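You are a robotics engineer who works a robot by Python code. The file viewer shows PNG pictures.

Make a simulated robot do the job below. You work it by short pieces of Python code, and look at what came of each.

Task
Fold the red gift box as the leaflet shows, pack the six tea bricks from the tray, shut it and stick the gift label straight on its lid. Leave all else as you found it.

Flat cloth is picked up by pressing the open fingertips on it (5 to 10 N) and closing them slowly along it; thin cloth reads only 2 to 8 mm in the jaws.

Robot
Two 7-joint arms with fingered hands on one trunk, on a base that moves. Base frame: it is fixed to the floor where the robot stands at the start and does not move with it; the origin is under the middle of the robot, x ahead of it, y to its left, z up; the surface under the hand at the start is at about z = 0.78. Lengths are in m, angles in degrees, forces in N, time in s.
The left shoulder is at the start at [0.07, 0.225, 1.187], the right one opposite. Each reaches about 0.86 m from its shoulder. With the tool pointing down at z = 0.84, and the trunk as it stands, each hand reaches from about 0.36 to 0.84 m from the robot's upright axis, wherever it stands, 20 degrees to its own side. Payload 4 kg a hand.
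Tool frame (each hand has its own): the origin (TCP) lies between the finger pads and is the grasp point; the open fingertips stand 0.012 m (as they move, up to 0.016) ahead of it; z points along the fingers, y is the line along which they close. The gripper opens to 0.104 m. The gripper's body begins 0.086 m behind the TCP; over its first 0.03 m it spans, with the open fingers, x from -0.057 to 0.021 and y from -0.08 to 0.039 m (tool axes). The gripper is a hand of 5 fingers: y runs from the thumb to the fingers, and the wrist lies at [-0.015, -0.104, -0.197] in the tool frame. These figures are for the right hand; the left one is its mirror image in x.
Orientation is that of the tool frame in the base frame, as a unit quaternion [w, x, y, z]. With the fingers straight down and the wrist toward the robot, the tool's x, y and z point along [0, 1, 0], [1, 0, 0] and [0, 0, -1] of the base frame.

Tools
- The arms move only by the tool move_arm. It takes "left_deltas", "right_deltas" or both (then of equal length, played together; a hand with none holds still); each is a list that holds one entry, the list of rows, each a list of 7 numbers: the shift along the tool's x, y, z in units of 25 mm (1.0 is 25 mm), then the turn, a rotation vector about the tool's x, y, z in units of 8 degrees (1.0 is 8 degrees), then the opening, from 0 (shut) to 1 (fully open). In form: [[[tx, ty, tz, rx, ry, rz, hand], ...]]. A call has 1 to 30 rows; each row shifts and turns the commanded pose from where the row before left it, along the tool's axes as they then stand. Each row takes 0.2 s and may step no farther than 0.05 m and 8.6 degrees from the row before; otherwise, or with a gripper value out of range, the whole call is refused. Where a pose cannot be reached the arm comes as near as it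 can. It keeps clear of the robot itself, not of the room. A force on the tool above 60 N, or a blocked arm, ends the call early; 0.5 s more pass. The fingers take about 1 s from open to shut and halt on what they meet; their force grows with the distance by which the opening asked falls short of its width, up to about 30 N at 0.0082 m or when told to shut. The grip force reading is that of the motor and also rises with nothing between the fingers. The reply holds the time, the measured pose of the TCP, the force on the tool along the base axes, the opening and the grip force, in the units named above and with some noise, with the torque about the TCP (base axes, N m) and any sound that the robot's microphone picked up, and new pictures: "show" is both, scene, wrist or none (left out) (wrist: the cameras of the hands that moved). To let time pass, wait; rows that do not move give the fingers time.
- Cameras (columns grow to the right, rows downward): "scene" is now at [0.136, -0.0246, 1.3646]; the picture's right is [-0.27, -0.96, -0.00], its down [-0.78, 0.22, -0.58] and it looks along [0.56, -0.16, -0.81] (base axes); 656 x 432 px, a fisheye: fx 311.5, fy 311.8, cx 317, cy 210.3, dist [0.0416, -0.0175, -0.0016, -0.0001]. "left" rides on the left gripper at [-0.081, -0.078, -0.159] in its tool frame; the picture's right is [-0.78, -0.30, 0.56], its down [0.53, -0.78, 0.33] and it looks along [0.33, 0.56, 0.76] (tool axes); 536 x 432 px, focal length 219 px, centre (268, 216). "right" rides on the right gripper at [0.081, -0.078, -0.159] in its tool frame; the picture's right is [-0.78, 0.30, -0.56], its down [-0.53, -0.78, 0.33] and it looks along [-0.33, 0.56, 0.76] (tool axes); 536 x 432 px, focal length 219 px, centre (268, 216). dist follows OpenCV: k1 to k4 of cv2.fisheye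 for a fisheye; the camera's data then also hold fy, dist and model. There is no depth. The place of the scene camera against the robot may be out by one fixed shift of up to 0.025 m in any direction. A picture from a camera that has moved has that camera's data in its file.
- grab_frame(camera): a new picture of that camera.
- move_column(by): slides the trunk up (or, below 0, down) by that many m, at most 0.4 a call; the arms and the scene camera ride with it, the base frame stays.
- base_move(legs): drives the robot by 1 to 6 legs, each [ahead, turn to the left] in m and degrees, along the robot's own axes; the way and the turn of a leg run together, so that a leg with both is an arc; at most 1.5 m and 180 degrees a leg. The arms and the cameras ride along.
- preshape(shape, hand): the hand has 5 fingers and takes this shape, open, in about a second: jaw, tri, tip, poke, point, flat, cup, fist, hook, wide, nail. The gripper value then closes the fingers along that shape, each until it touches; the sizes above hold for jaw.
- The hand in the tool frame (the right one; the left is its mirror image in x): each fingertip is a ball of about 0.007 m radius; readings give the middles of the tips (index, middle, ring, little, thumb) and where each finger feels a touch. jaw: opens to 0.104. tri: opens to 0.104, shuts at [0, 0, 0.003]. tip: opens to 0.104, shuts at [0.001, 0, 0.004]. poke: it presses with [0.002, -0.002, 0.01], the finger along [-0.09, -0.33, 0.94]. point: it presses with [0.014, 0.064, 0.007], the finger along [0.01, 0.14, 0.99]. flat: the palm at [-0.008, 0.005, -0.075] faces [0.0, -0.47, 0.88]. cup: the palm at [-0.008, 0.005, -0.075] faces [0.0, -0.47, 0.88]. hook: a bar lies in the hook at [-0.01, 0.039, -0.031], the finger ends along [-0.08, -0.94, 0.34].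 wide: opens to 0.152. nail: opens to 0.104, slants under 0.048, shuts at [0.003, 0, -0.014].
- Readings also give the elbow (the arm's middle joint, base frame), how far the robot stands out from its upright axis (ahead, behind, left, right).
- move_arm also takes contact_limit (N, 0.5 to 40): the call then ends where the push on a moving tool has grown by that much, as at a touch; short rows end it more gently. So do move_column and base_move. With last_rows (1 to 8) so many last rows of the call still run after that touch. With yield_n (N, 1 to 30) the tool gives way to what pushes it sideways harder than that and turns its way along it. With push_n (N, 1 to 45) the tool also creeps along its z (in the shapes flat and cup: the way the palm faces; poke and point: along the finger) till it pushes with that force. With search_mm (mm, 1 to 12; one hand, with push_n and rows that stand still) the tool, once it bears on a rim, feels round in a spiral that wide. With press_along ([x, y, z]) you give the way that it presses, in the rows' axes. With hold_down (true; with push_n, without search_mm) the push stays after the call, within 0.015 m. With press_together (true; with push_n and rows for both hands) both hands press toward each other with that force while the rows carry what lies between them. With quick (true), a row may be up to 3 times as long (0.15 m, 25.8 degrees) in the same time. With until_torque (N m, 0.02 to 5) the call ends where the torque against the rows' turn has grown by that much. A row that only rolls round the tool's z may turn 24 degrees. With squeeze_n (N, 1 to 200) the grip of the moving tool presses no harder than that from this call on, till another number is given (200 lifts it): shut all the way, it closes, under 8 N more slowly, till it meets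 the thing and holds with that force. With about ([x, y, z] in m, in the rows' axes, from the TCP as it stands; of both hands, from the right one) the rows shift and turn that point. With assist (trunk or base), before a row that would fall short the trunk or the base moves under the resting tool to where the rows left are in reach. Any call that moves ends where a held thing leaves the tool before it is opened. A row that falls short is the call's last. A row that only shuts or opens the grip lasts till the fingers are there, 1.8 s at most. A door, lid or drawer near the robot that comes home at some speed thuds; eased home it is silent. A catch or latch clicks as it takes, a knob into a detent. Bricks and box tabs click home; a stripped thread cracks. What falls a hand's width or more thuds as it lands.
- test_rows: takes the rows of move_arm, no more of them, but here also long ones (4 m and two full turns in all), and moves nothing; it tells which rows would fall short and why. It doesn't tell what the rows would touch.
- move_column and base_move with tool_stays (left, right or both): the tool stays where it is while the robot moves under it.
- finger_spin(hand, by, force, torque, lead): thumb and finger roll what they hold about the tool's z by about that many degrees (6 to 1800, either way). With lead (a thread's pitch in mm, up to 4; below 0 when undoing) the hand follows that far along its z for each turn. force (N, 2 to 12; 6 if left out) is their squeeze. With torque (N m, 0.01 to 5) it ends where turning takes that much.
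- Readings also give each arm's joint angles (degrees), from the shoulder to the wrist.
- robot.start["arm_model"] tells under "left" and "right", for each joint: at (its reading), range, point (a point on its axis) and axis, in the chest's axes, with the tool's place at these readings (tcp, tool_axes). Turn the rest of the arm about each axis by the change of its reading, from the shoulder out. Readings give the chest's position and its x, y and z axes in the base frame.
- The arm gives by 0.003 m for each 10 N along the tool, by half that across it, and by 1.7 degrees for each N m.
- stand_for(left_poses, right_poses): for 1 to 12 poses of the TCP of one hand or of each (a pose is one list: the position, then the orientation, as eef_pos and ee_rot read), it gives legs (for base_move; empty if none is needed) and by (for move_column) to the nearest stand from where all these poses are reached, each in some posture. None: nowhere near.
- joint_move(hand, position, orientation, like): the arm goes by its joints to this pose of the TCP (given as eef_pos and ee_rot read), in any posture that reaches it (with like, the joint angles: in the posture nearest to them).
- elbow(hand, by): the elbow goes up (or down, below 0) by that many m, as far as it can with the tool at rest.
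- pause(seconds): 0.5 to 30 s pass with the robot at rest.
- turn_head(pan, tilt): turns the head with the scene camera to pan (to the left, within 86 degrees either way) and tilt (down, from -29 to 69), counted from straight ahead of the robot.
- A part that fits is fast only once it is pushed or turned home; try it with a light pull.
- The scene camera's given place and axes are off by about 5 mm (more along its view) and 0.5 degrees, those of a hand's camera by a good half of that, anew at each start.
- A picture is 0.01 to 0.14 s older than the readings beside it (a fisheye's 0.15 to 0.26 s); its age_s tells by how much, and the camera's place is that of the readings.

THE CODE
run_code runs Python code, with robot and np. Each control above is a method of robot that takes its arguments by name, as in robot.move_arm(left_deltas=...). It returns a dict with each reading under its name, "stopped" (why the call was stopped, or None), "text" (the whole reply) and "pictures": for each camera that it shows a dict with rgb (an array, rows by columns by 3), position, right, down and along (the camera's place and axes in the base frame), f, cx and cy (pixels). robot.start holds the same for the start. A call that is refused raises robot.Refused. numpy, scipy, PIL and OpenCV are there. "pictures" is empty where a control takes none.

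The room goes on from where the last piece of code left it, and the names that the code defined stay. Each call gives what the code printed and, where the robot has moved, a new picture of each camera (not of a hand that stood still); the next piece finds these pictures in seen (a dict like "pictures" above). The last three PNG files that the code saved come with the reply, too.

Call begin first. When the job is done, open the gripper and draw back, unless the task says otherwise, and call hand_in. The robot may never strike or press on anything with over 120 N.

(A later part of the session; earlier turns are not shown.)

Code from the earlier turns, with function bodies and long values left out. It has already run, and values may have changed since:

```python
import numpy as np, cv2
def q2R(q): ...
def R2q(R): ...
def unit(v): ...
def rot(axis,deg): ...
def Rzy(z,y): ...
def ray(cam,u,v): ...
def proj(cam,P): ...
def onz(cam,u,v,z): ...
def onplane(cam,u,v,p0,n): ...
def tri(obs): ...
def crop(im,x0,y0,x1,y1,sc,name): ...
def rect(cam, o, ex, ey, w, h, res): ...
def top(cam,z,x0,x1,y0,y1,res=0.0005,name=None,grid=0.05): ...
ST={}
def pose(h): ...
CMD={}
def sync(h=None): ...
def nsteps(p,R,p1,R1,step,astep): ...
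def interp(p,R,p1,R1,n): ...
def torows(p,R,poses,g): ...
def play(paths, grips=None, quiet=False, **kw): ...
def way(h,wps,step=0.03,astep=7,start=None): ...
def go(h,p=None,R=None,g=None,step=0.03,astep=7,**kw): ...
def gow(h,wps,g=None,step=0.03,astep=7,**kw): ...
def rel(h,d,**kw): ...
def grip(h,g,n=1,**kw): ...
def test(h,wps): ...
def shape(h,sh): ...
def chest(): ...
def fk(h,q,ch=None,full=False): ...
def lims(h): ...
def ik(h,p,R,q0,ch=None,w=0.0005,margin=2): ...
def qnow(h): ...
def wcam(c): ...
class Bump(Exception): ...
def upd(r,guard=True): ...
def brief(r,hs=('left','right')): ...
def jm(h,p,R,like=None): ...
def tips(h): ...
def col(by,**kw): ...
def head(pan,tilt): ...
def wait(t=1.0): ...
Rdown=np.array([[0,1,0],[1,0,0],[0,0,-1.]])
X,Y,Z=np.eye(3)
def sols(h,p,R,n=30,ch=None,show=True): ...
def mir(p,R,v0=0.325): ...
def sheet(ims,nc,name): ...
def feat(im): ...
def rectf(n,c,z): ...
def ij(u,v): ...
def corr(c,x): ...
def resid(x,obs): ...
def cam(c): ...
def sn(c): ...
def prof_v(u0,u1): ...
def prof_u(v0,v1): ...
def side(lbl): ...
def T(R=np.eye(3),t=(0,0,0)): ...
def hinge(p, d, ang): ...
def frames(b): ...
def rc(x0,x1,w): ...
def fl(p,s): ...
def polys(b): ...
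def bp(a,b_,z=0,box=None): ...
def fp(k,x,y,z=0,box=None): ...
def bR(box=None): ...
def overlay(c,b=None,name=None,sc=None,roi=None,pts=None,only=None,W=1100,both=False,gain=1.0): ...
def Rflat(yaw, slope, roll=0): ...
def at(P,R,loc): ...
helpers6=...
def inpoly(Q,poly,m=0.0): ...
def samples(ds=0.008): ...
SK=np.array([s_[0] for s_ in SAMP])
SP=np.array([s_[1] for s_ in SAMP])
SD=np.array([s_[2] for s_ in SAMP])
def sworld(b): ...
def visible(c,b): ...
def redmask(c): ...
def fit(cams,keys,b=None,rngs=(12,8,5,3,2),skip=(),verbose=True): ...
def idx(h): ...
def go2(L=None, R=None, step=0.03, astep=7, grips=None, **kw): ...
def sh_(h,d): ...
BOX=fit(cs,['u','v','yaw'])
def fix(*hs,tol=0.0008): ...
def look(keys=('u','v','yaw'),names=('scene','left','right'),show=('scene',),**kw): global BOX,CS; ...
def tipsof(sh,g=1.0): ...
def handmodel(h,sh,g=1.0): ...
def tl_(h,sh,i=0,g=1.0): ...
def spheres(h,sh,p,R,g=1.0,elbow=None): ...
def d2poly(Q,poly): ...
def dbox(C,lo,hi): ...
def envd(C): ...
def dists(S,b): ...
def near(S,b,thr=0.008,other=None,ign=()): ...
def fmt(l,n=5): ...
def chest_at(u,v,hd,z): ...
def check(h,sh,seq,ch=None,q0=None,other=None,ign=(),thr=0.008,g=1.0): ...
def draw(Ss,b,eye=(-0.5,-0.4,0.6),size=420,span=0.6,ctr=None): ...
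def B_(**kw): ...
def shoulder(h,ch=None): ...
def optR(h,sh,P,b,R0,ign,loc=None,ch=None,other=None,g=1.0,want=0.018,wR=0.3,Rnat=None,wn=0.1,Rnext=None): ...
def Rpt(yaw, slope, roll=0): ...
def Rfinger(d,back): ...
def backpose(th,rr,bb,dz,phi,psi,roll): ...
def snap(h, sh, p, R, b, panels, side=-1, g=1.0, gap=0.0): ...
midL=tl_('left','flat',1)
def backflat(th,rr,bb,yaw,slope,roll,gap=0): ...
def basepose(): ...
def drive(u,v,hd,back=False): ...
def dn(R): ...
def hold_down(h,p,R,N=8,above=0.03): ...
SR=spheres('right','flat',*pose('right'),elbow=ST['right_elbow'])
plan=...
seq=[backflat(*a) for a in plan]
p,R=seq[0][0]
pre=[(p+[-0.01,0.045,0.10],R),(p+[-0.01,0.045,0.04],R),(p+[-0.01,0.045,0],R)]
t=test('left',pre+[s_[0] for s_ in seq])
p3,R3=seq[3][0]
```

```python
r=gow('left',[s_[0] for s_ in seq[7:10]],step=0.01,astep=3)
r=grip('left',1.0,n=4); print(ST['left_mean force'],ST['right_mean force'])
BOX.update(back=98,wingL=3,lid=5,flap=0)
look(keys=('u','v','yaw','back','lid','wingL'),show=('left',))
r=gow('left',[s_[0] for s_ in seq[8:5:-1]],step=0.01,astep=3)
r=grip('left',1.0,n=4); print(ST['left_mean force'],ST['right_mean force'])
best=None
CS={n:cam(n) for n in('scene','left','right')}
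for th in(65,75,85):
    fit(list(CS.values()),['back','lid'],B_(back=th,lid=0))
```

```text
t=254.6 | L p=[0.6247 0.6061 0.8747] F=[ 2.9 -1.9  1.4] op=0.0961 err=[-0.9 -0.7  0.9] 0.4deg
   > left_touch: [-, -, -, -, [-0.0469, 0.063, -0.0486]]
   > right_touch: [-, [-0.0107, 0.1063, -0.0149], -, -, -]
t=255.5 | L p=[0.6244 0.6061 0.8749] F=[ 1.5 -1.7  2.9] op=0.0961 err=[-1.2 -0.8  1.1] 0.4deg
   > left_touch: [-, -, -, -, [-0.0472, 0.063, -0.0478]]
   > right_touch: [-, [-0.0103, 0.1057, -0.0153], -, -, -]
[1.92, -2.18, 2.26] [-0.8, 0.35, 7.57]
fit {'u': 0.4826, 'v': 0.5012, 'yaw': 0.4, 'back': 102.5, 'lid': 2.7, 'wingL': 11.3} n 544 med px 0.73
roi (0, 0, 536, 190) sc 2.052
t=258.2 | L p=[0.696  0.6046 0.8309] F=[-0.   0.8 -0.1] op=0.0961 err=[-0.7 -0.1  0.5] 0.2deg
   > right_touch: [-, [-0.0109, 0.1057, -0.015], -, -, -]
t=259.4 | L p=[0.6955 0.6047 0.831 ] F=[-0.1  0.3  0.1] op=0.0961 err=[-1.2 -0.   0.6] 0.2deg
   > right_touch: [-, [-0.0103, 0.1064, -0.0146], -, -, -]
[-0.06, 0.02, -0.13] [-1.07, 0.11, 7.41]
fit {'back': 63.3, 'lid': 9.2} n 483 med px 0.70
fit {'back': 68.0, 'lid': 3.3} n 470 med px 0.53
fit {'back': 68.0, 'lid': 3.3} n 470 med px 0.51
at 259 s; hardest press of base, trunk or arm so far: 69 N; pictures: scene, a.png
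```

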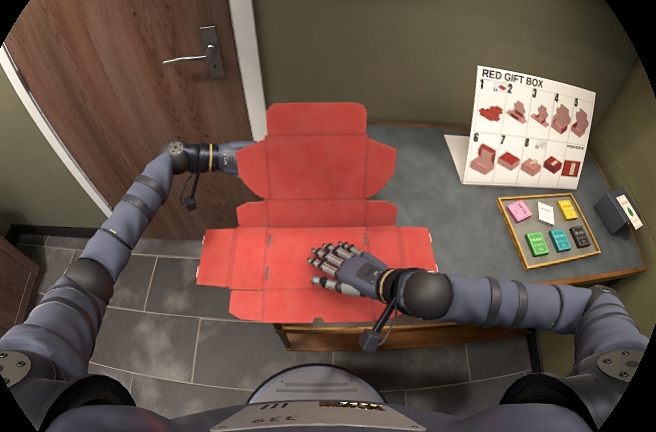

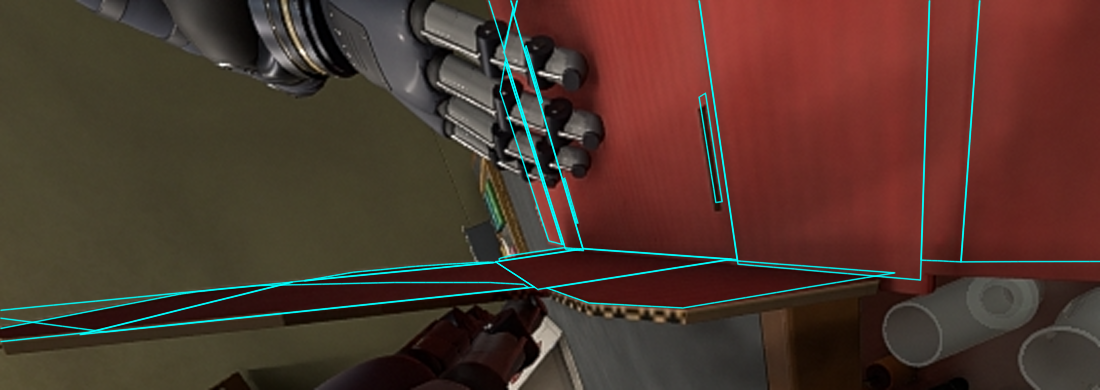

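```python
def mix(a,b,t): return interp(*a,*b,1000)[int(round(t*1000))-1] if t>0 else a
tgt=mix(seq[10][0],seq[11][0],0.2)
r=gow('left',[s_[0] for s_ in seq[7:11]]+[tgt],step=0.012,astep=4)
r=grip('left',1.0,n=4); print(ST['left_mean force'],ST['right_mean force'])
BOX.update(back=120,wingL=3,lid=3,flap=0)
look(keys=('u','v','yaw','back','lid'),show=('left',))
r=gow('left',[s_[0] for s_ in seq[10:6:-1]],step=0.012,astep=4)
r=grip('left',1.0,n=4); print(ST['left_mean force'],ST['right_mean force'])
CS={n:cam(n) for n in('scene','left','right')}
for th in(80,86,92):
    b=fit(list(CS.values()),['back','lid'],B_(back=th,lid=0))
BOX=b; overlay(CS['left'],name='b.png');overlay(CS['scene'],name='c.png');
```

```text
t=262.3 | L p=[0.5972 0.6075 0.8853] F=[ 2.7 -1.1 -0.1] op=0.0961 err=[-0.1  1.2  1.1] 0.3deg
   > left_touch: [-, -, -, -, [-0.0491, 0.0628, -0.0474]]
   > right_touch: [-, [-0.0117, 0.1055, -0.0157], -, -, -]
t=263.6 | L p=[0.5969 0.6073 0.8855] F=[ 1.7 -0.8  2.4] op=0.0961 err=[-0.4  1.   1.3] 0.3deg
   > left_touch: [-, -, -, -, [-0.0488, 0.0618, -0.0485]]
   > right_touch: [-, [-0.0107, 0.1055, -0.0159], -, -, -]
[2.42, -1.8, 0.97] [-1.43, 0.15, 8.0]
fit {'u': 0.4819, 'v': 0.5023, 'yaw': 0.6, 'back': 121.1, 'lid': 3.0} n 394 med px 0.49
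roi (0, 0, 536, 212) sc 2.052
t=266.1 | L p=[0.6719 0.6056 0.8505] F=[0.7 0.5 0.7] op=0.0961 err=[-1.6 -0.8  0.4] 0.3deg
   > right_touch: [-, [-0.0109, 0.1059, -0.0148], -, -, -]
t=266.9 | L p=[0.672  0.606  0.8509] F=[-0.2 -0.1  0.2] op=0.0961 err=[-1.5 -0.3  0.8] 0.4deg
   > right_touch: [-, [-0.0112, 0.106, -0.0141], -, -, -]
[-0.21, -0.17, 0.13] [-0.26, 0.12, 8.02]
fit {'back': 86.6, 'lid': 1.3} n 516 med px 0.50
fit {'back': 86.5, 'lid': 1.4} n 516 med px 0.50
fit {'back': 87.0, 'lid': 0.8} n 515 med px 0.50
roi (0, 0, 536, 161) sc 2.052
roi (173, 103, 459, 343) sc 3.846
at 267 s; hardest press of base, trunk or arm so far: 69 N; pictures: scene, left, a.png, b.png, c.png
```

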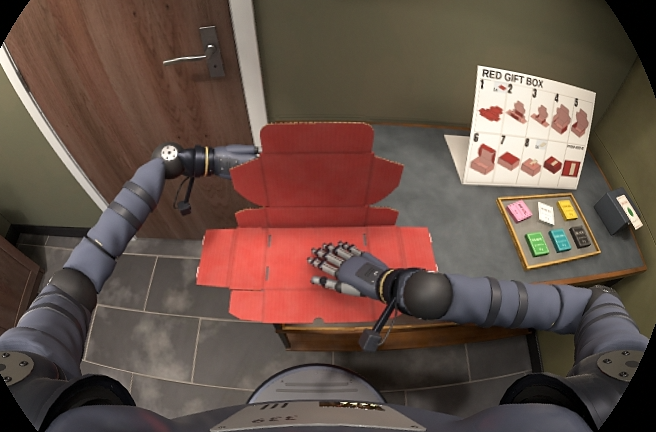

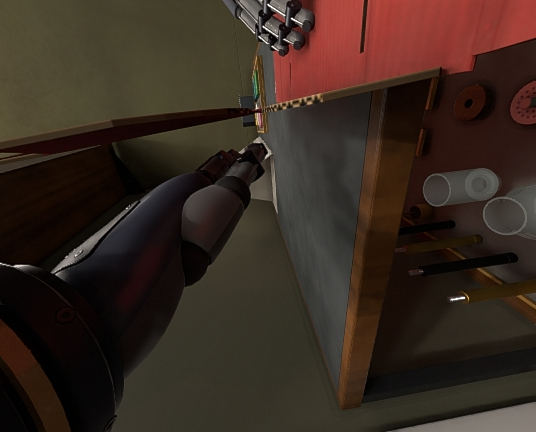

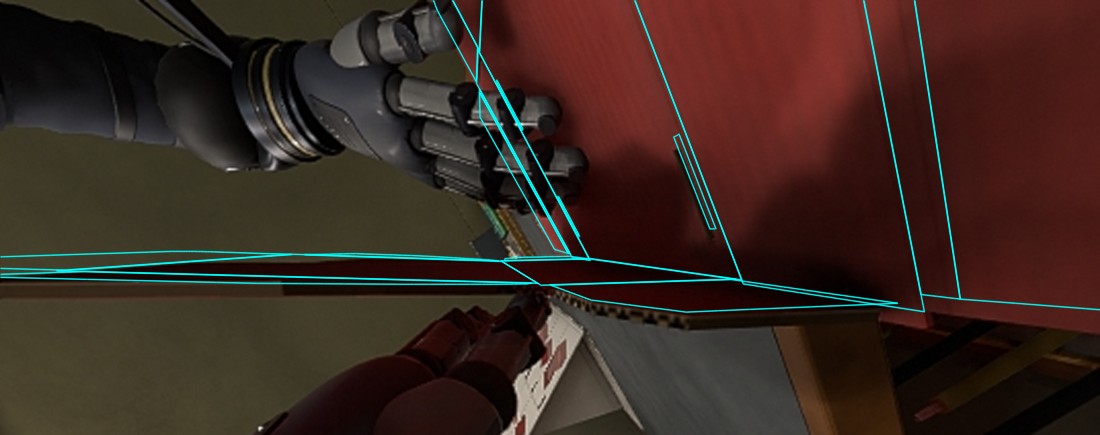

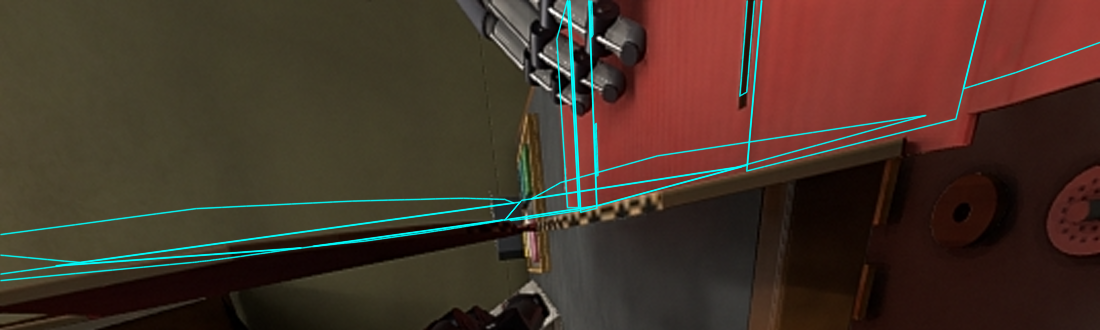

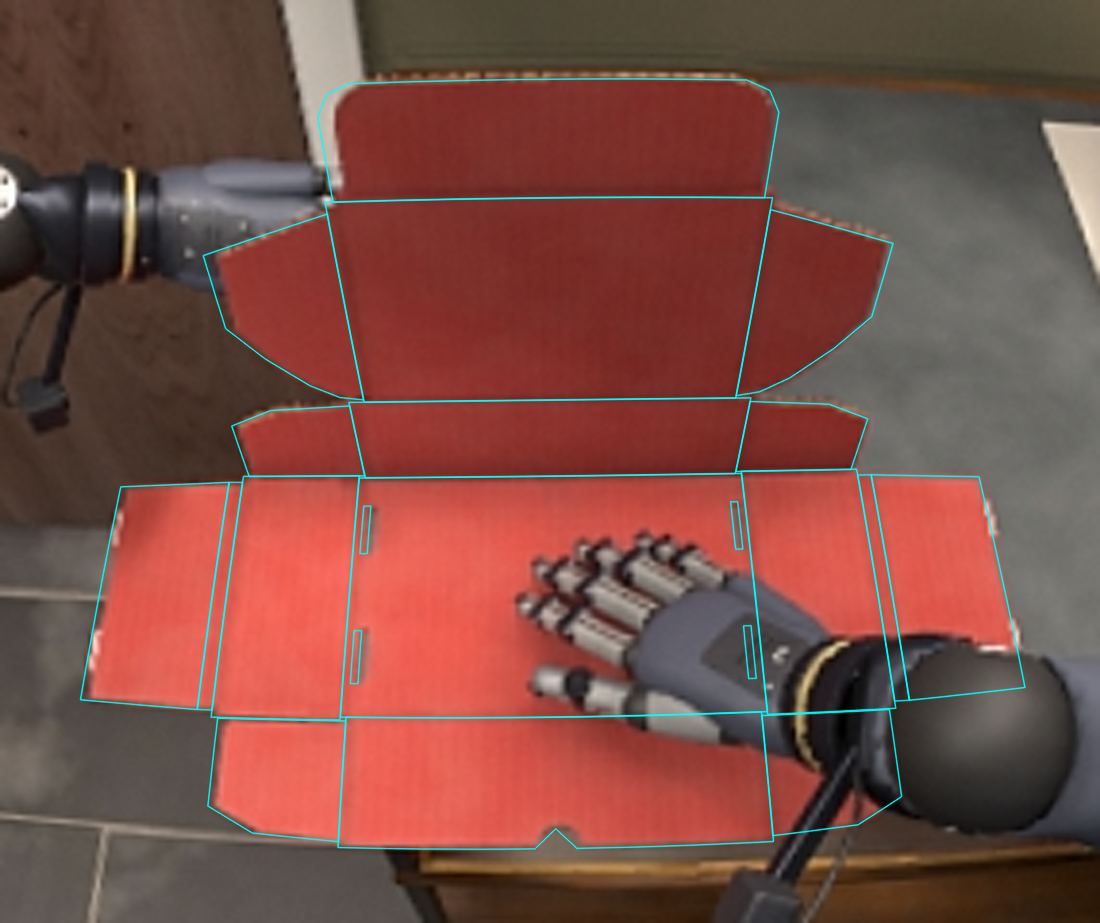

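```python
tgt=mix(seq[10][0],seq[11][0],0.38)
r=gow('left',[s_[0] for s_ in seq[8:11]]+[tgt],step=0.012,astep=4)
r=grip('left',1.0,n=3)
r=gow('left',[s_[0] for s_ in seq[10:6:-1]],step=0.012,astep=4)
p,R=CMD['left']
wps=[(p+[0.0,0.10,0.02],R),(p+[-0.03,0.19,0.04],R),([0.50,0.80,0.93],rot(Z,-55)@Rdown)]
pth=way('left',wps,0.04,15)
check('left','flat',[(x,BOX) for x in pth],thr=0.02)
test('left',wps)
```

```text
t=269.4 | L p=[0.5906 0.6048 0.8847] F=[ 1.9 -0.1  2.3] op=0.0961 err=[-2.3 -1.4 -0.2] 0.5deg
   > left_touch: [-, -, -, -, [-0.0492, 0.0615, -0.0469]]
   > right_touch: [-, [-0.0104, 0.1061, -0.0149], -, -, -]
t=270.5 | L p=[0.5918 0.6065 0.8836] F=[ 1.9 -0.   2.3] op=0.0961 err=[-1.   0.3 -1.3] 0.3deg
   > left_touch: [-, -, -, -, [-0.0491, 0.0627, -0.0478]]
   > right_touch: [-, [-0.0114, 0.1063, -0.0149], -, -, -]
t=272.9 | L p=[0.6715 0.6054 0.8505] F=[ 0.3 -1.3 -0.5] op=0.0961 err=[-1.9 -1.   0.4] 0.4deg
   > right_touch: [-, [-0.0101, 0.1065, -0.0152], -, -, -]
0 ik 0mm [  36   38  -38   80  112  -57 -132] | 
1 ik 0mm [  36   41  -35   79  115  -60 -134] | 
2 ik 0mm [  36   43  -33   77  117  -64 -137] | 
3 ik 0mm [  34   47  -31   77  120  -66 -138] | 
4 ik 0mm [  33   50  -29   77  123  -69 -140] | 
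5 ik 0mm [  31   53  -27   76  125  -72 -141] | 
6 ik 0mm [  27   60  -28   88  124  -61 -124] | 
7 ik 0mm [  25   67  -30   98  121  -53 -106] | 
8 ik 0mm [ 26  73 -33 105 116 -48 -85] | 
9 ik 0mm [ 28  77 -35 111 108 -47 -63] | 
10 ik 0mm [ 31  80 -36 116 101 -51 -43] | 
11 ik 0mm [ 34  80 -36 119  97 -58 -25] | 
every row is in reach
left fingertips at the last pose, as now bent (base frame): [[0.706, 0.555, 0.955], [0.73, 0.554, 0.949], [0.748, 0.569, 0.954], [0.759, 0.6, 0.963], [0.665, 0.583, 0.977]]
at 273 s; hardest press of base, trunk or arm so far: 69 N; pictures: scene
```

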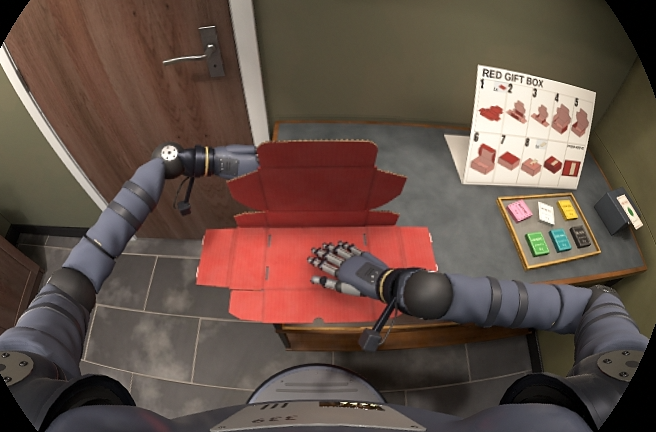

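```python
gow('left',wps); fix('left')
BOX.update(back=92,lid=1,wingL=3)
look(keys=('u','v','yaw','back','lid','flap','wingL','wingR','earBL','earBR'),show=('scene','left','right'))
for n in CS: fit([CS[n]],['u','v','yaw','back','lid'],rngs=(4,2))
```

```text
t=277.4 | L p=[0.4989 0.7995 0.9295] F=[0.9 0.1 0.3] op=0.0961 err=[-1.1 -0.5 -0.5] 0.3deg
   > right_touch: [-, [-0.0115, 0.1062, -0.0156], -, -, -]
t=278.1 | L p=[0.4992 0.8004 0.9324] F=[-0.3 -0.7  0.9] op=0.0961 err=[-0.8  0.4  2.4] 0.5deg
   > right_touch: [-, [-0.0114, 0.1058, -0.0147], -, -, -]
fit {'u': 0.4823, 'v': 0.5026, 'yaw': 0.6, 'back': 94.1, 'lid': 0.1, 'flap': 8.9, 'wingL': 6.4, 'wingR': 5.3, 'earBL': -0.2, 'earBR': 0.4} n 637 med px 0.50
roi (173, 121, 458, 342) sc 3.860
roi (196, 0, 503, 266) sc 3.583
roi (111, 0, 536, 432) sc 2.546
fit {'u': 0.4809, 'v': 0.5013, 'yaw': 0.8, 'back': 95.1, 'lid': -1.6} n 277 med px 0.33
fit {'u': 0.4824, 'v': 0.5026, 'yaw': 0.7, 'back': 93.5, 'lid': 0.9} n 224 med px 0.25
fit {'u': 0.4828, 'v': 0.5063, 'yaw': 0.4, 'back': 89.9, 'lid': 13.1} n 148 med px 0.74
at 278 s; hardest press of base, trunk or arm so far: 69 N; pictures: scene, left, a.png, b.png, c.png
```

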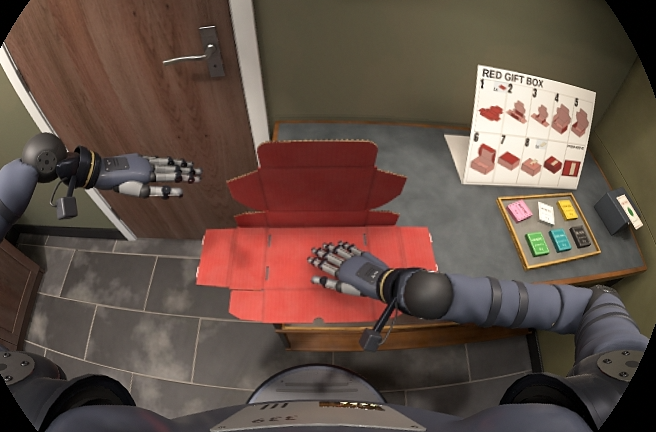

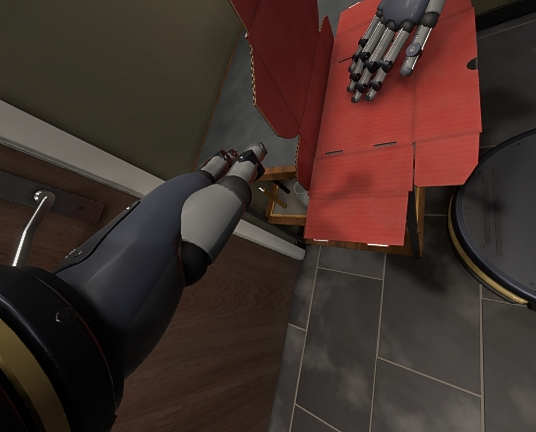

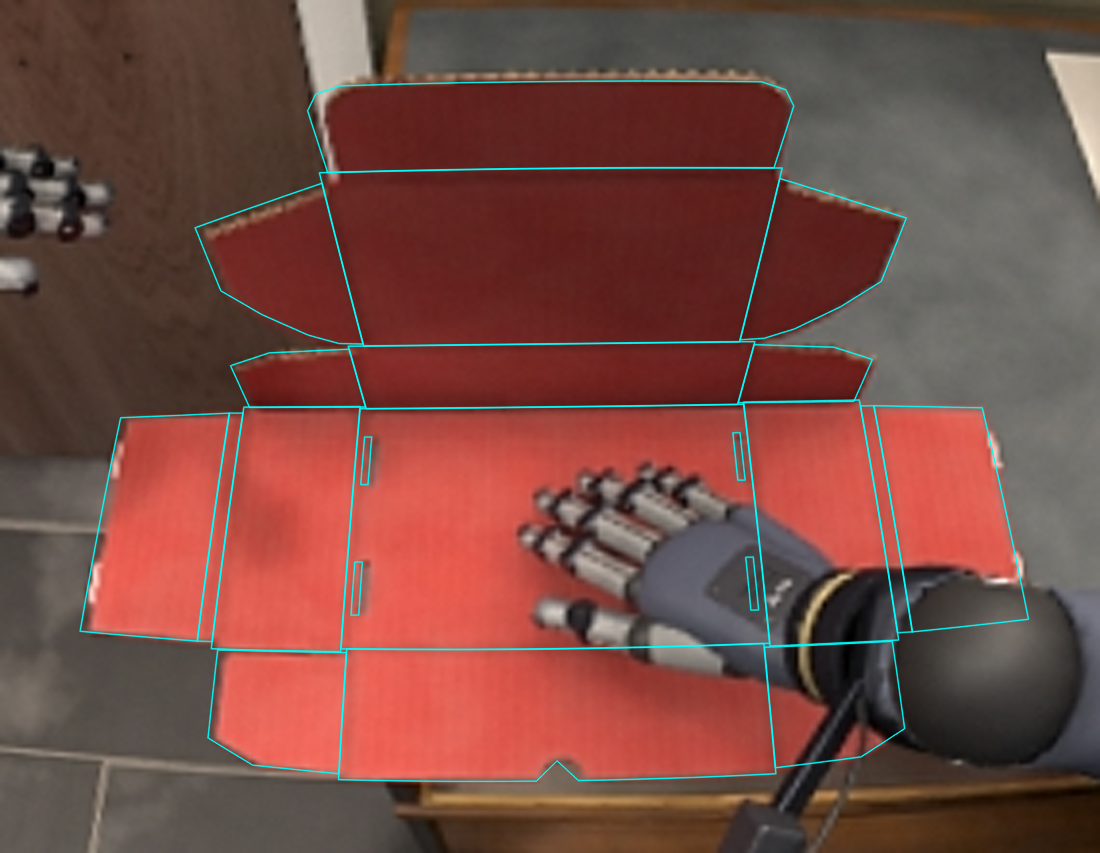

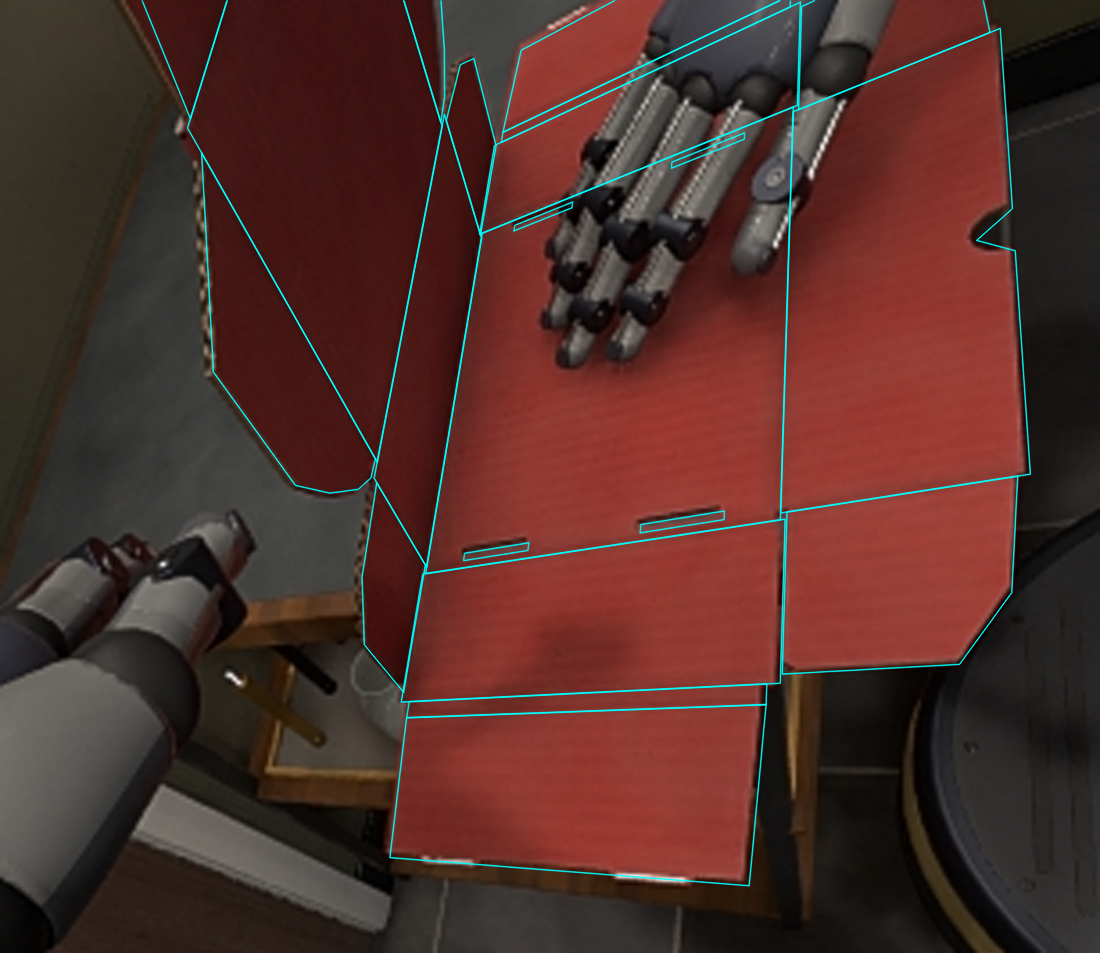

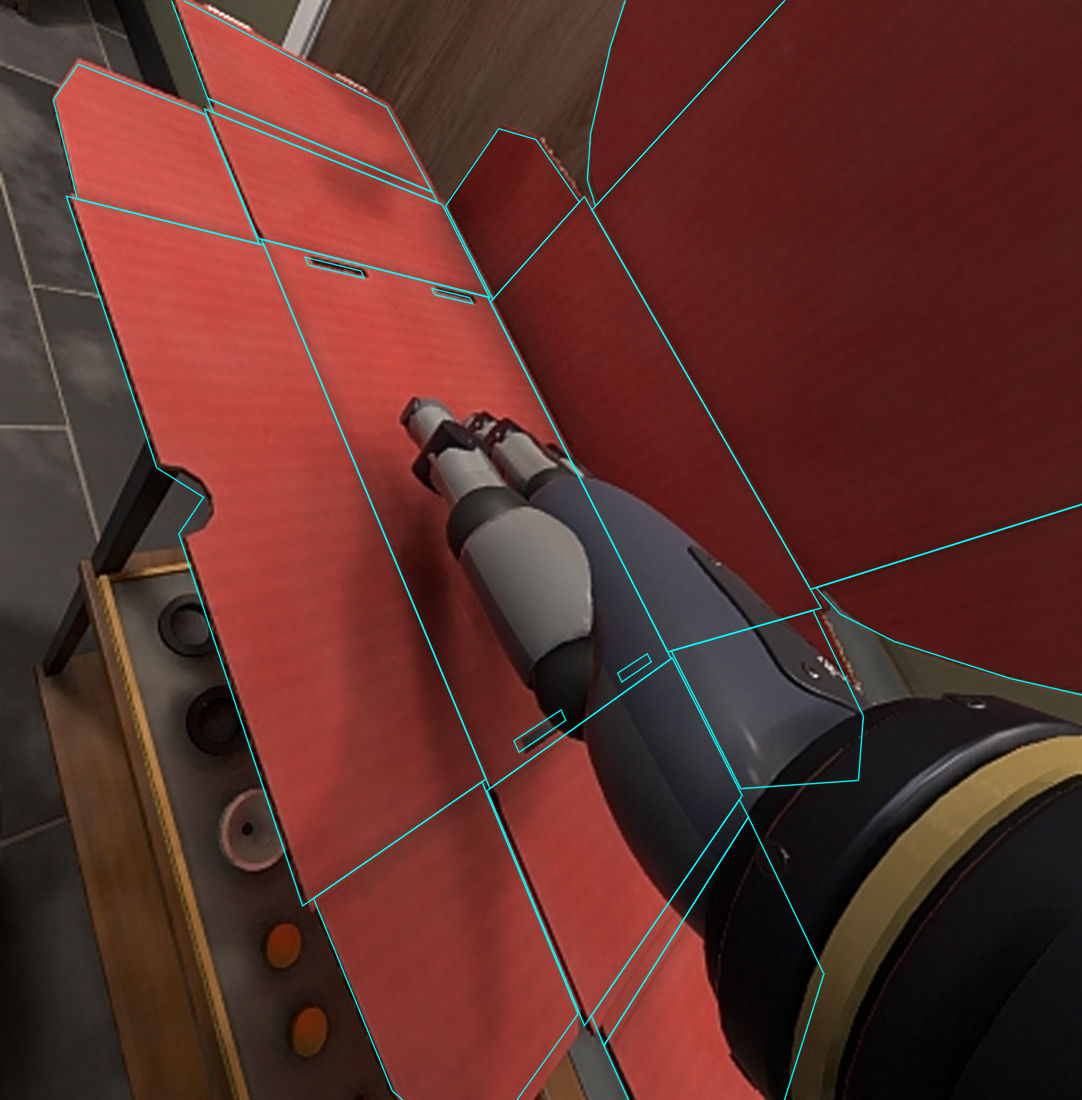

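```python
BOX.update(flap=0,wingR=0,earBL=0,earBR=0)
def backin(th,gap=0):
    b=B_(back=th); R=Rflat(-42,20+(94-th)*0.3); P=fp('back',0.057,0.06,0.008,b)
    ps,info=snap('left','flat',*at(P,R,midL),b,['back','lid','wingL','earBL'],side=1,gap=gap); print(th,info[1:],round(info[0],3))
    return ps,b
sq=[backin(94,0.03),backin(94,0.0),backin(82),backin(70),backin(60)]
SR=spheres('right','flat',*pose('right'),elbow=ST['right_elbow'])
pre=(sq[0][0][0]+[-0.03,0.10,0.06],sq[0][0][1])
check('left','flat',[(x,BOX) for x in way('left',[pre,sq[0][0]],0.05,15)]+sq,other=SR,thr=0.012)
test('left',[pre]+[x[0] for x in sq])
```

```text
94 ('back', 'ring3', array([0.0591, 0.0833])) -0.006
94 ('back', 'ring3', array([0.0591, 0.0833])) -0.006
82 ('back', 'ring3', array([0.0612, 0.0832])) -0.006
70 ('back', 'ring3', array([0.0632, 0.083 ])) -0.005
60 ('back', 'ring3', array([0.0646, 0.0829])) -0.003
0 ik 0mm [ 29  88 -42 129  89 -43 -14] | 
1 ik 0mm [ 24  92 -48 138  69 -31   6] | 
2 ik 9mm [ 47  91 -81 142  45 -25  26] | 
3 ik 6mm [ 46  82 -83 142  29 -33  40] | 
4 ik 0mm [ 43  72 -82 141  20 -42  47] | 
5 ik 0mm [ 42  63 -83 137  16 -47  49] | 
6 ik 0mm [ 42  63 -83 137  16 -47  49] | 
7 ik 0mm [ 46  61 -82 133  22 -46  46] | back/ring3:-0 wingL/little3:1 earBL/little3:1 wingL/little2:2 lid/ring3:4
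8 ik 0mm [ 51  59 -83 132  31 -49  42] | back/ring3:0 wingL/little3:2 lid/ring3:2 earBL/little3:4 back/little3:6
9 ik 0mm [ 55  57 -83 129  39 -53  39] | back/ring3:-0 lid/ring3:1 wingL/little3:3 back/middle3:6 earBL/little3:7
10 ik 0mm [ 58  55 -83 127  44 -56  36] | back/ring3:-0 lid/ring3:1 wingL/little3:4 back/middle3:4 lid/middle3:9
left hand would fall short: row 1 (row 1: joint 4 at its end (1 is at the shoulder); short by 0.012 m and 1.0 degrees; another posture of the arm reaches the last pose; with assist the robot looks for a place from which the rows are in reach)
left fingertips at the last pose, as now bent (base frame): [[0.673, 0.396, 0.846], [0.697, 0.4, 0.839], [0.711, 0.419, 0.845], [0.716, 0.452, 0.855], [0.628, 0.413, 0.869]]
at 278 s; hardest press of base, trunk or arm so far: 69 N; pictures: scene
```

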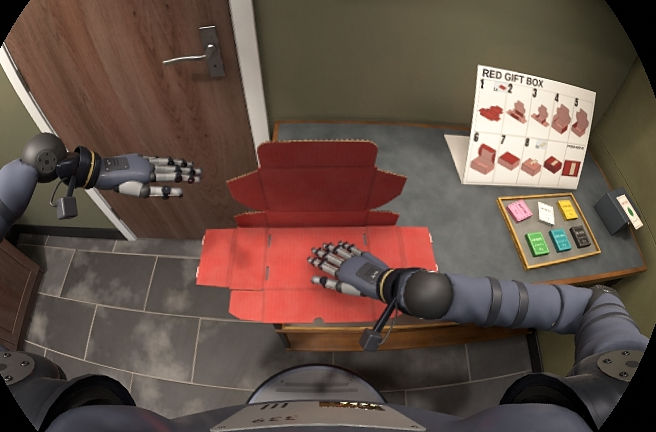

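```python
def backin(th,gap=0):
    b=B_(back=th); R=Rflat(-35,18+(94-th)*0.4); P=fp('back',0.050,0.055,0.008,b)
    ps,info=snap('left','flat',*at(P,R,midL),b,['back','lid','wingL','earBL'],side=1,gap=gap); print(th,info[1:],round(info[0],3))
    return ps,b
sq=[backin(94,0.015),backin(94,0.0),backin(82),backin(70),backin(60)]
pre=(sq[0][0][0]+[-0.005,0.14,0.02],Rflat(-50,22))
check('left','flat',[(x,BOX) for x in way('left',[pre,sq[0][0]],0.05,15)]+sq,other=SR,thr=0.012)
t=test('left',[pre]+[x[0] for x in sq])
if 'every row is in reach' in t['text']:
    gow('left',[pre,sq[0][0]]); gow('left',[x[0] for x in sq[1:]],step=0.008,astep=3)
    r=grip('left',1.0,n=4); print(ST['left_mean force'],ST['right_mean force'])
    BOX.update(back=62); look(keys=('u','back','lid'),show=('left',))
    gow('left',[x[0] for x in sq[3::-1]],step=0.008,astep=3); wait(1)
    BOX.update(back=90); look(keys=('u','v','yaw','back','lid'),show=('scene',))
```

```text
94 ('back', 'ring3', array([0.0519, 0.079 ])) -0.003
94 ('back', 'ring3', array([0.0519, 0.079 ])) -0.003
82 ('back', 'ring3', array([0.0537, 0.0789])) -0.003
70 ('back', 'ring3', array([0.0553, 0.0787])) -0.002
60 ('back', 'ring3', array([0.0564, 0.0786])) -0.001
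0 ik 0mm [ 28  84 -41 124  91 -45 -21] | 
1 ik 0mm [ 22  85 -46 128  81 -34 -14] | 
2 ik 0mm [ 15  84 -49 130  64 -26  -3] | 
3 ik 0mm [  9  73 -43 134  42 -36  17] | 
4 ik 0mm [  7  60 -43 136  27 -48  26] | 
5 ik 0mm [  6  47 -46 136  14 -58  31] | 
6 ik 0mm [  6  47 -46 136  14 -58  31] | 
7 ik 0mm [  9  47 -45 134  17 -58  30] | back/ring3:0 back/middle3:4 earBL/little3:5 back/little3:6 wingL/little3:7
8 ik 0mm [ 15  45 -46 133  24 -66  28] | back/ring3:0 back/middle3:4 earBL/little3:6 back/little3:7 lid/ring3:8
9 ik 0mm [ 21  42 -46 131  30 -73  27] | back/ring3:0 back/middle3:3 lid/ring3:7 earBL/little3:8 back/little3:8
10 ik 0mm [ 25  40 -46 128  34 -79  26] | back/ring3:-0 back/middle3:2 lid/ring3:6 earBL/little3:9 back/little3:10
every row is in reach
left fingertips at the last pose, as now bent (base frame): [[0.672, 0.389, 0.839], [0.695, 0.396, 0.832], [0.707, 0.416, 0.838], [0.707, 0.449, 0.848], [0.625, 0.399, 0.863]]
t=280.6 | L p=[0.4374 0.6063 0.7963] F=[-0.  -0.6 -0.1] op=0.0961 err=[1.  0.8 0.4] 0.7deg
   > right_touch: [-, [-0.0109, 0.1064, -0.0153], -, -, -]
t=282.6 | L p=[0.4791 0.6093 0.822 ] F=[-0.3 -0.3  0.8] op=0.0961 err=[0.  0.1 2.2] 0.4deg
   > left_touch: [-, -, [0.0366, 0.1056, -0.0225], -, -]
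   > right_touch: [-, [-0.01, 0.1066, -0.0166], -, -, -]
t=284.0 | L p=[0.479  0.6091 0.8221] F=[-0.5 -0.   0.1] op=0.0961 err=[-0.1  0.   2.3] 0.2deg
   > left_touch: [-, -, [0.0373, 0.1058, -0.023], -, -]
   > right_touch: [-, [-0.0113, 0.1058, -0.0157], -, -, -]
[-0.49, 0.26, -0.02] [0.59, 0.93, 7.93]
fit {'u': 0.4827, 'back': 66.8, 'lid': -11.4} n 565 med px 0.51
roi (0, 0, 536, 432) sc 2.052
t=286.1 | L p=[0.4378 0.6054 0.7969] F=[ 0.2  0.3 -0.1] op=0.0961 err=[ 1.3 -0.2  1. ] 0.5deg
   > right_touch: [-, [-0.0106, 0.1057, -0.0143], -, -, -]
t=287.1 | L p=[0.4377 0.6052 0.797 ] F=[-0.8 -0.9 -1.3] op=0.0961 err=[ 1.3 -0.4  1.1] 0.4deg | R p=[0.4131 0.4405 0.7596] F=[-0.5 -0.2  8.8] op=0.0000 err=[-0.4  3.1  1.5] 0.4deg
   > right_touch: [-, [-0.0112, 0.106, -0.0149], -, -, -]
fit {'u': 0.4823, 'v': 0.5006, 'yaw': 0.6, 'back': 71.6, 'lid': 0.2} n 552 med px 0.57
roi (174, 82, 459, 343) sc 3.860
at 287 s; hardest press of base, trunk or arm so far: 69 N; pictures: scene, left, a.png
```

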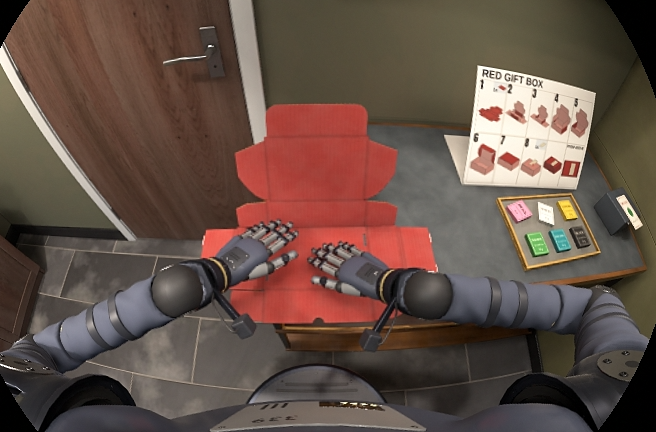

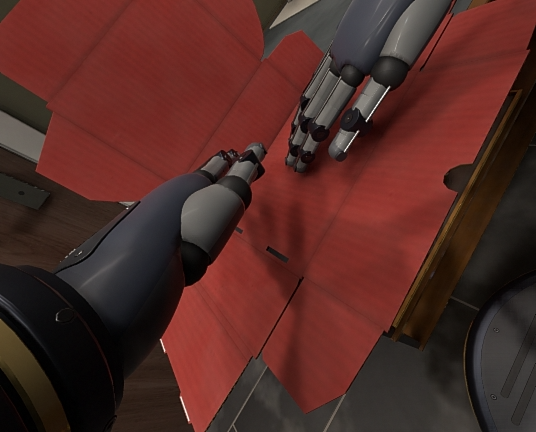

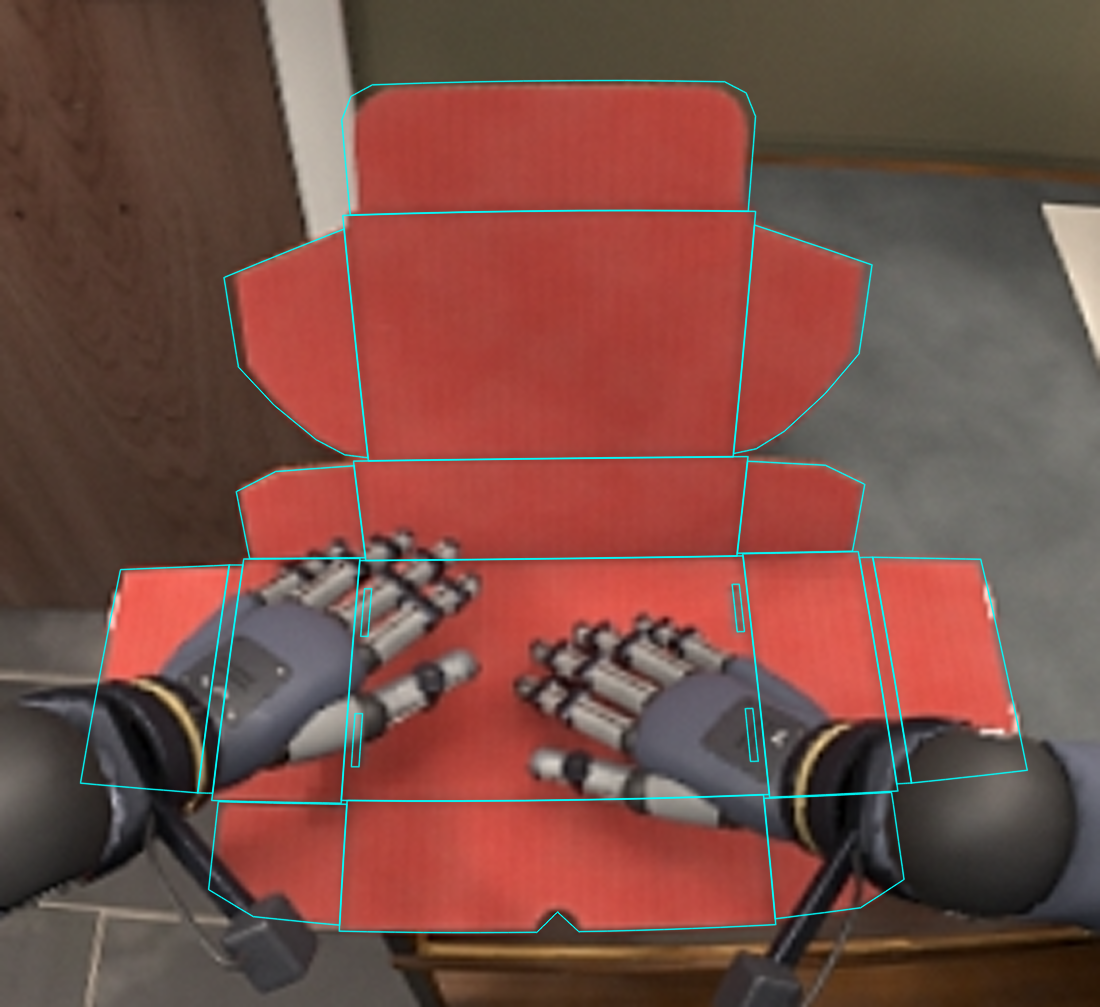

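```python
BOX['wingL']=3
p,R=seq[6][0]
wps2=[pre,([0.50,0.80,0.90],rot(Z,-55)@Rdown),(p+[-0.05,0.18,0.04],seq[7][0][1]),(p+[0.0,0.13,0.01],R),(p,R)]
check('left','flat',[(x,BOX) for x in way('left',wps2,0.05,20)],other=SR,thr=0.015)
t=test('left',wps2+[s_[0] for s_ in seq[7:]])
```

```text
0 ik 0mm [ 10  61 -47 135  26 -47  29] | 
1 ik 0mm [ 12  74 -47 133  41 -35  19] | 
2 ik 0mm [ 14  83 -48 130  64 -26  -3] | 
3 ik 0mm [ 20  84 -45 127  79 -34 -15] | 
4 ik 0mm [ 25  82 -41 123  89 -43 -22] | 
5 ik 0mm [ 31  79 -39 118  94 -54 -27] | 
6 ik 0mm [ 26  76 -36 112 102 -46 -54] | 
7 ik 0mm [ 22  69 -30 104 112 -48 -86] | 
8 ik 0mm [  22   58  -24   91  117  -59 -115] | 
9 ik 0mm [  27   44  -17   74  114  -77 -140] | 
10 ik 0mm [  33   39  -20   67  112  -77 -139] | 
11 ik 0mm [  38   33  -23   58  111  -78 -140] | 
12 ik 0mm [  37   31  -24   63  109  -73 -137] | 
13 ik 0mm [  36   28  -26   66  106  -69 -134] | 
14 ik 0mm [  36   25  -29   68  103  -64 -131] | 
every row is in reach
left fingertips at the last pose, as now bent (base frame): [[0.629, 0.392, 0.861], [0.626, 0.376, 0.881], [0.627, 0.381, 0.904], [0.636, 0.4, 0.93], [0.641, 0.441, 0.843]]
at 287 s; hardest press of base, trunk or arm so far: 69 N; pictures: scene
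```

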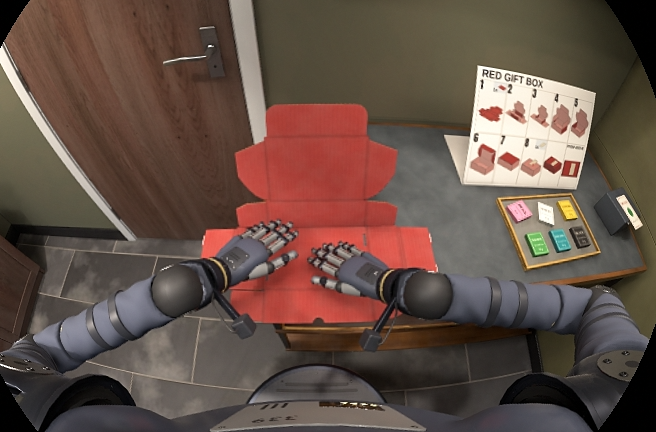

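```python
gow('left',wps2); fix('left')
def overback(t):
    tgt=mix(seq[10][0],seq[11][0],t) if t>=0 else mix(seq[9][0],seq[10][0],1+t)
    gow('left',[s_[0] for s_ in seq[7:10]]+[tgt],step=0.012,astep=4,quiet=True)
    r=grip('left',1.0,n=3); print(ST['left_mean force'])
    BOX.update(back=118,lid=2); look(keys=('back','lid'),show=())
    gow('left',[s_[0] for s_ in seq[9:5:-1]],step=0.012,astep=4,quiet=True); wait(1)
    BOX.update(back=86,lid=0); look(keys=('back','lid'),show=('scene',))
overback(0.05)
```

```text
t=293.5 | L p=[0.698  0.6051 0.8282] F=[0.8 0.1 0.9] op=0.0961 err=[ 1.4  0.4 -2.2] 0.4deg
   > right_touch: [-, [-0.0103, 0.1057, -0.0143], -, -, -]
t=294.2 | L p=[0.6955 0.6064 0.8314] F=[ 0.1 -0.2 -0.6] op=0.0961 err=[-1.1  1.7  1. ] 0.3deg
   > right_touch: [-, [-0.0106, 0.1054, -0.0155], -, -, -]
t=298.2 | L p=[0.6004 0.606  0.8866] F=[1.  0.1 0.3] op=0.0961 err=[-0.6 -0.3  3. ] 0.5deg
   > left_touch: [-, -, -, -, [-0.0468, 0.0645, -0.0477]]
   > right_touch: [-, [-0.0103, 0.1064, -0.0148], -, -, -]
[2.34, -0.2, -0.5]
fit {'back': 118.0, 'lid': 3.9} n 510 med px 0.50
t=302.1 | L p=[0.6965 0.6057 0.8325] F=[-0.8 -0.   0.6] op=0.0961 err=[-0.1  1.   2.1] 0.3deg | R p=[0.4131 0.4403 0.7595] F=[-0.5  0.7  8.2] op=0.0000 err=[-0.3  2.9  1.4] 0.4deg
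   > right_touch: [-, [-0.0098, 0.1063, -0.0149], -, -, -]
fit {'back': 85.0, 'lid': 0.5} n 467 med px 0.53
roi (174, 99, 459, 342) sc 3.860
at 302 s; hardest press of base, trunk or arm so far: 69 N; pictures: scene, left, a.png
```

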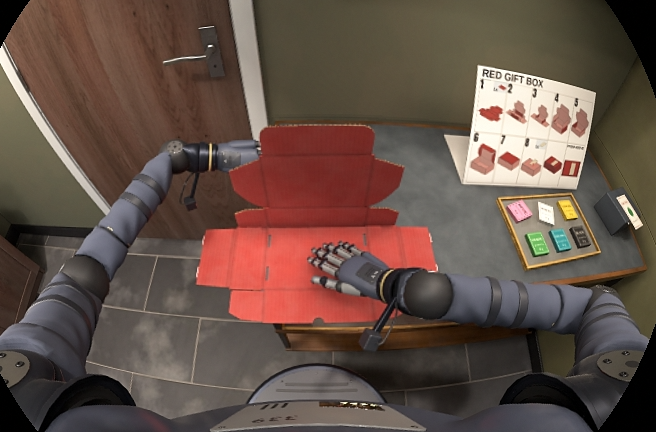

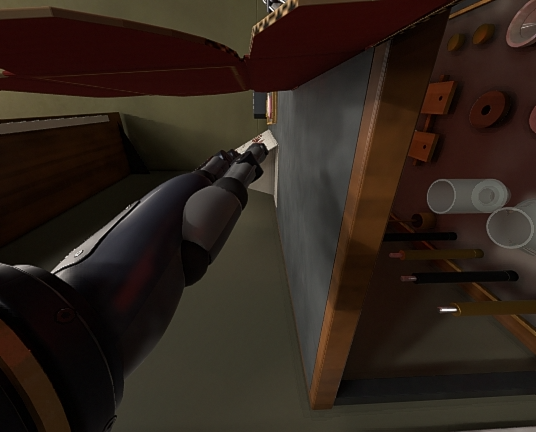

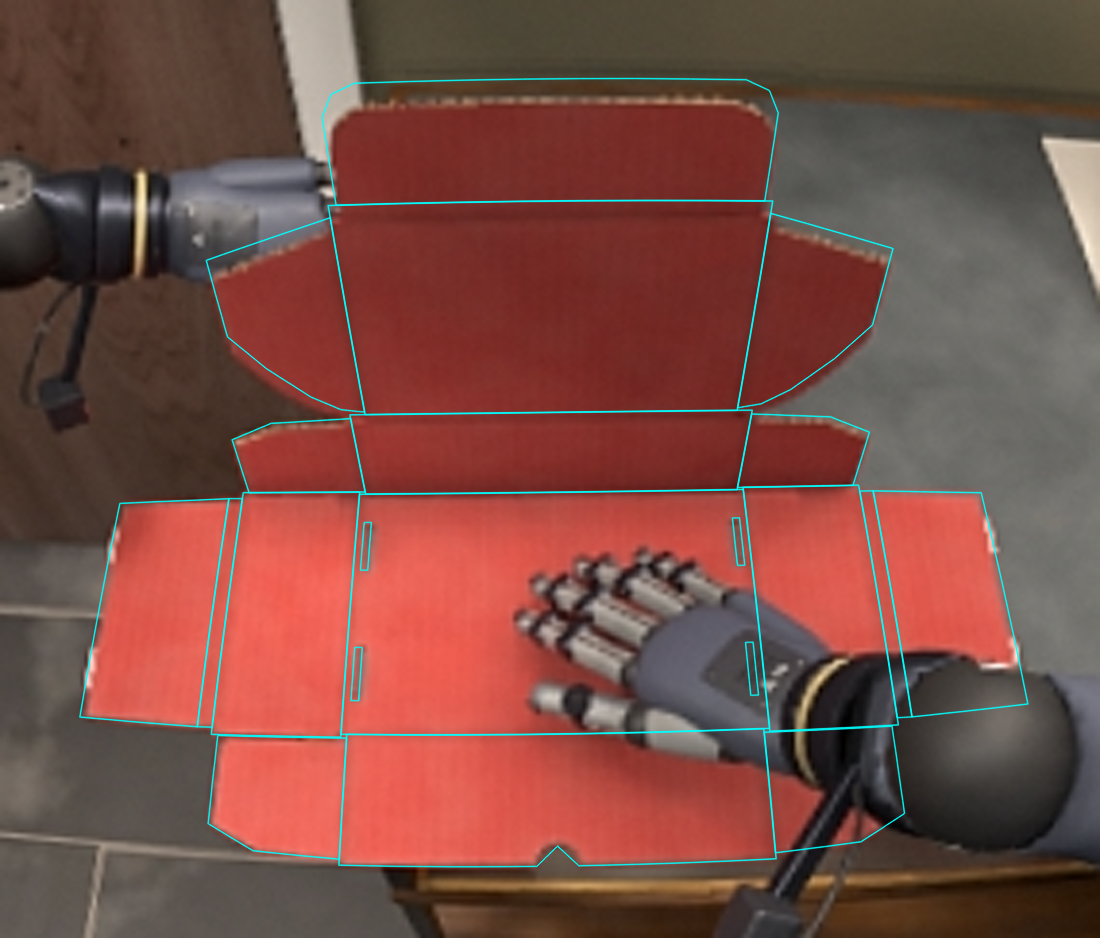

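```python
TH=0.003
def sworld(b,C=None):
    F=frames(b); M=np.array([F[k] for k in SK]); P=np.einsum('nij,nj->ni',M,SP)[:,:3]
    if C is not None:
        n=M[:,:3,2]; P=P-n*TH*(((C-P)*n).sum(1)<0)[:,None]
    return P,np.einsum('nij,nj->ni',M,SD)[:,:3]
src=helpers6[helpers6.index('def fit'):]
src=src.replace("P,D=sworld(b); M=[]","M=[]").replace("            uv=proj(c,P); tt=","            P,D=sworld(b,c['position']); uv=proj(c,P); tt=").replace("; P,_=sworld(bb)","").replace("proj(c,P[i])","proj(c,sworld(bb,c['position'])[0][i])")
exec(src)
gow('left',wps2[3:0:-1])
rel('right',[-0.02,-0.02,0.05]); go('right',[0.43,0.25,0.90],rot(Z,55)@Rdown)
r=upd(robot.base_move(legs=[[-0.11,0]],tool_stays='both')); sync(); brief(r); print(basepose())
BOX.update(back=88)
head(0,48)
look(keys=('u','v','yaw','back','lid','wingL'),show=('scene','left','right'))
for n in CS: fit([CS[n]],['u','v','yaw','back'],rngs=(4,2))
```

```text
t=306.5 | L p=[0.5004 0.8018 0.9019] F=[ 0.5 -0.6 -0.2] op=0.0961 err=[0.4 1.8 1.9] 0.2deg
   > right_touch: [-, [-0.0113, 0.1054, -0.0157], -, -, -]
t=307.4 | R p=[0.393  0.4183 0.8062] F=[-0.1  0.6  0.5] op=0.0000 err=[-0.5  1.  -1.9] 1.3deg
t=309.3 | R p=[0.4319 0.2507 0.8988] F=[-0.3  0.1 -0.7] op=0.0000 err=[ 1.9  0.7 -1.2] 1.2deg
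t=312.1 | L p=[0.5004 0.8011 0.9018] F=[-0.3 -0.1  0.3] op=0.0961 err=[0. 0. 0.] 0.0deg | R p=[0.432  0.2511 0.8982] F=[0.2 0.1 1.6] op=0.0000 err=[0. 0. 0.] 0.0deg
(np.float64(-0.04517928274366372), np.float64(0.5025969084771295), 0.40000000000000036)
fit {'u': 0.481, 'v': 0.5016, 'yaw': 0.7, 'back': 86.3, 'lid': 3.6, 'wingL': -0.2} n 741 med px 0.49
roi (182, 113, 449, 334) sc 4.120
roi (134, 0, 509, 256) sc 2.933
roi (107, 0, 456, 295) sc 3.152
fit {'u': 0.4786, 'v': 0.5004, 'yaw': 0.7, 'back': 86.1} n 298 med px 0.34
fit {'u': 0.4813, 'v': 0.5024, 'yaw': 0.7, 'back': 86.1} n 201 med px 0.23
fit {'u': 0.4811, 'v': 0.4989, 'yaw': 0.9, 'back': 84.4} n 259 med px 0.25
at 313 s; hardest press of base, trunk or arm so far: 69 N; pictures: scene, right, left, a.png, b.png, c.png
```

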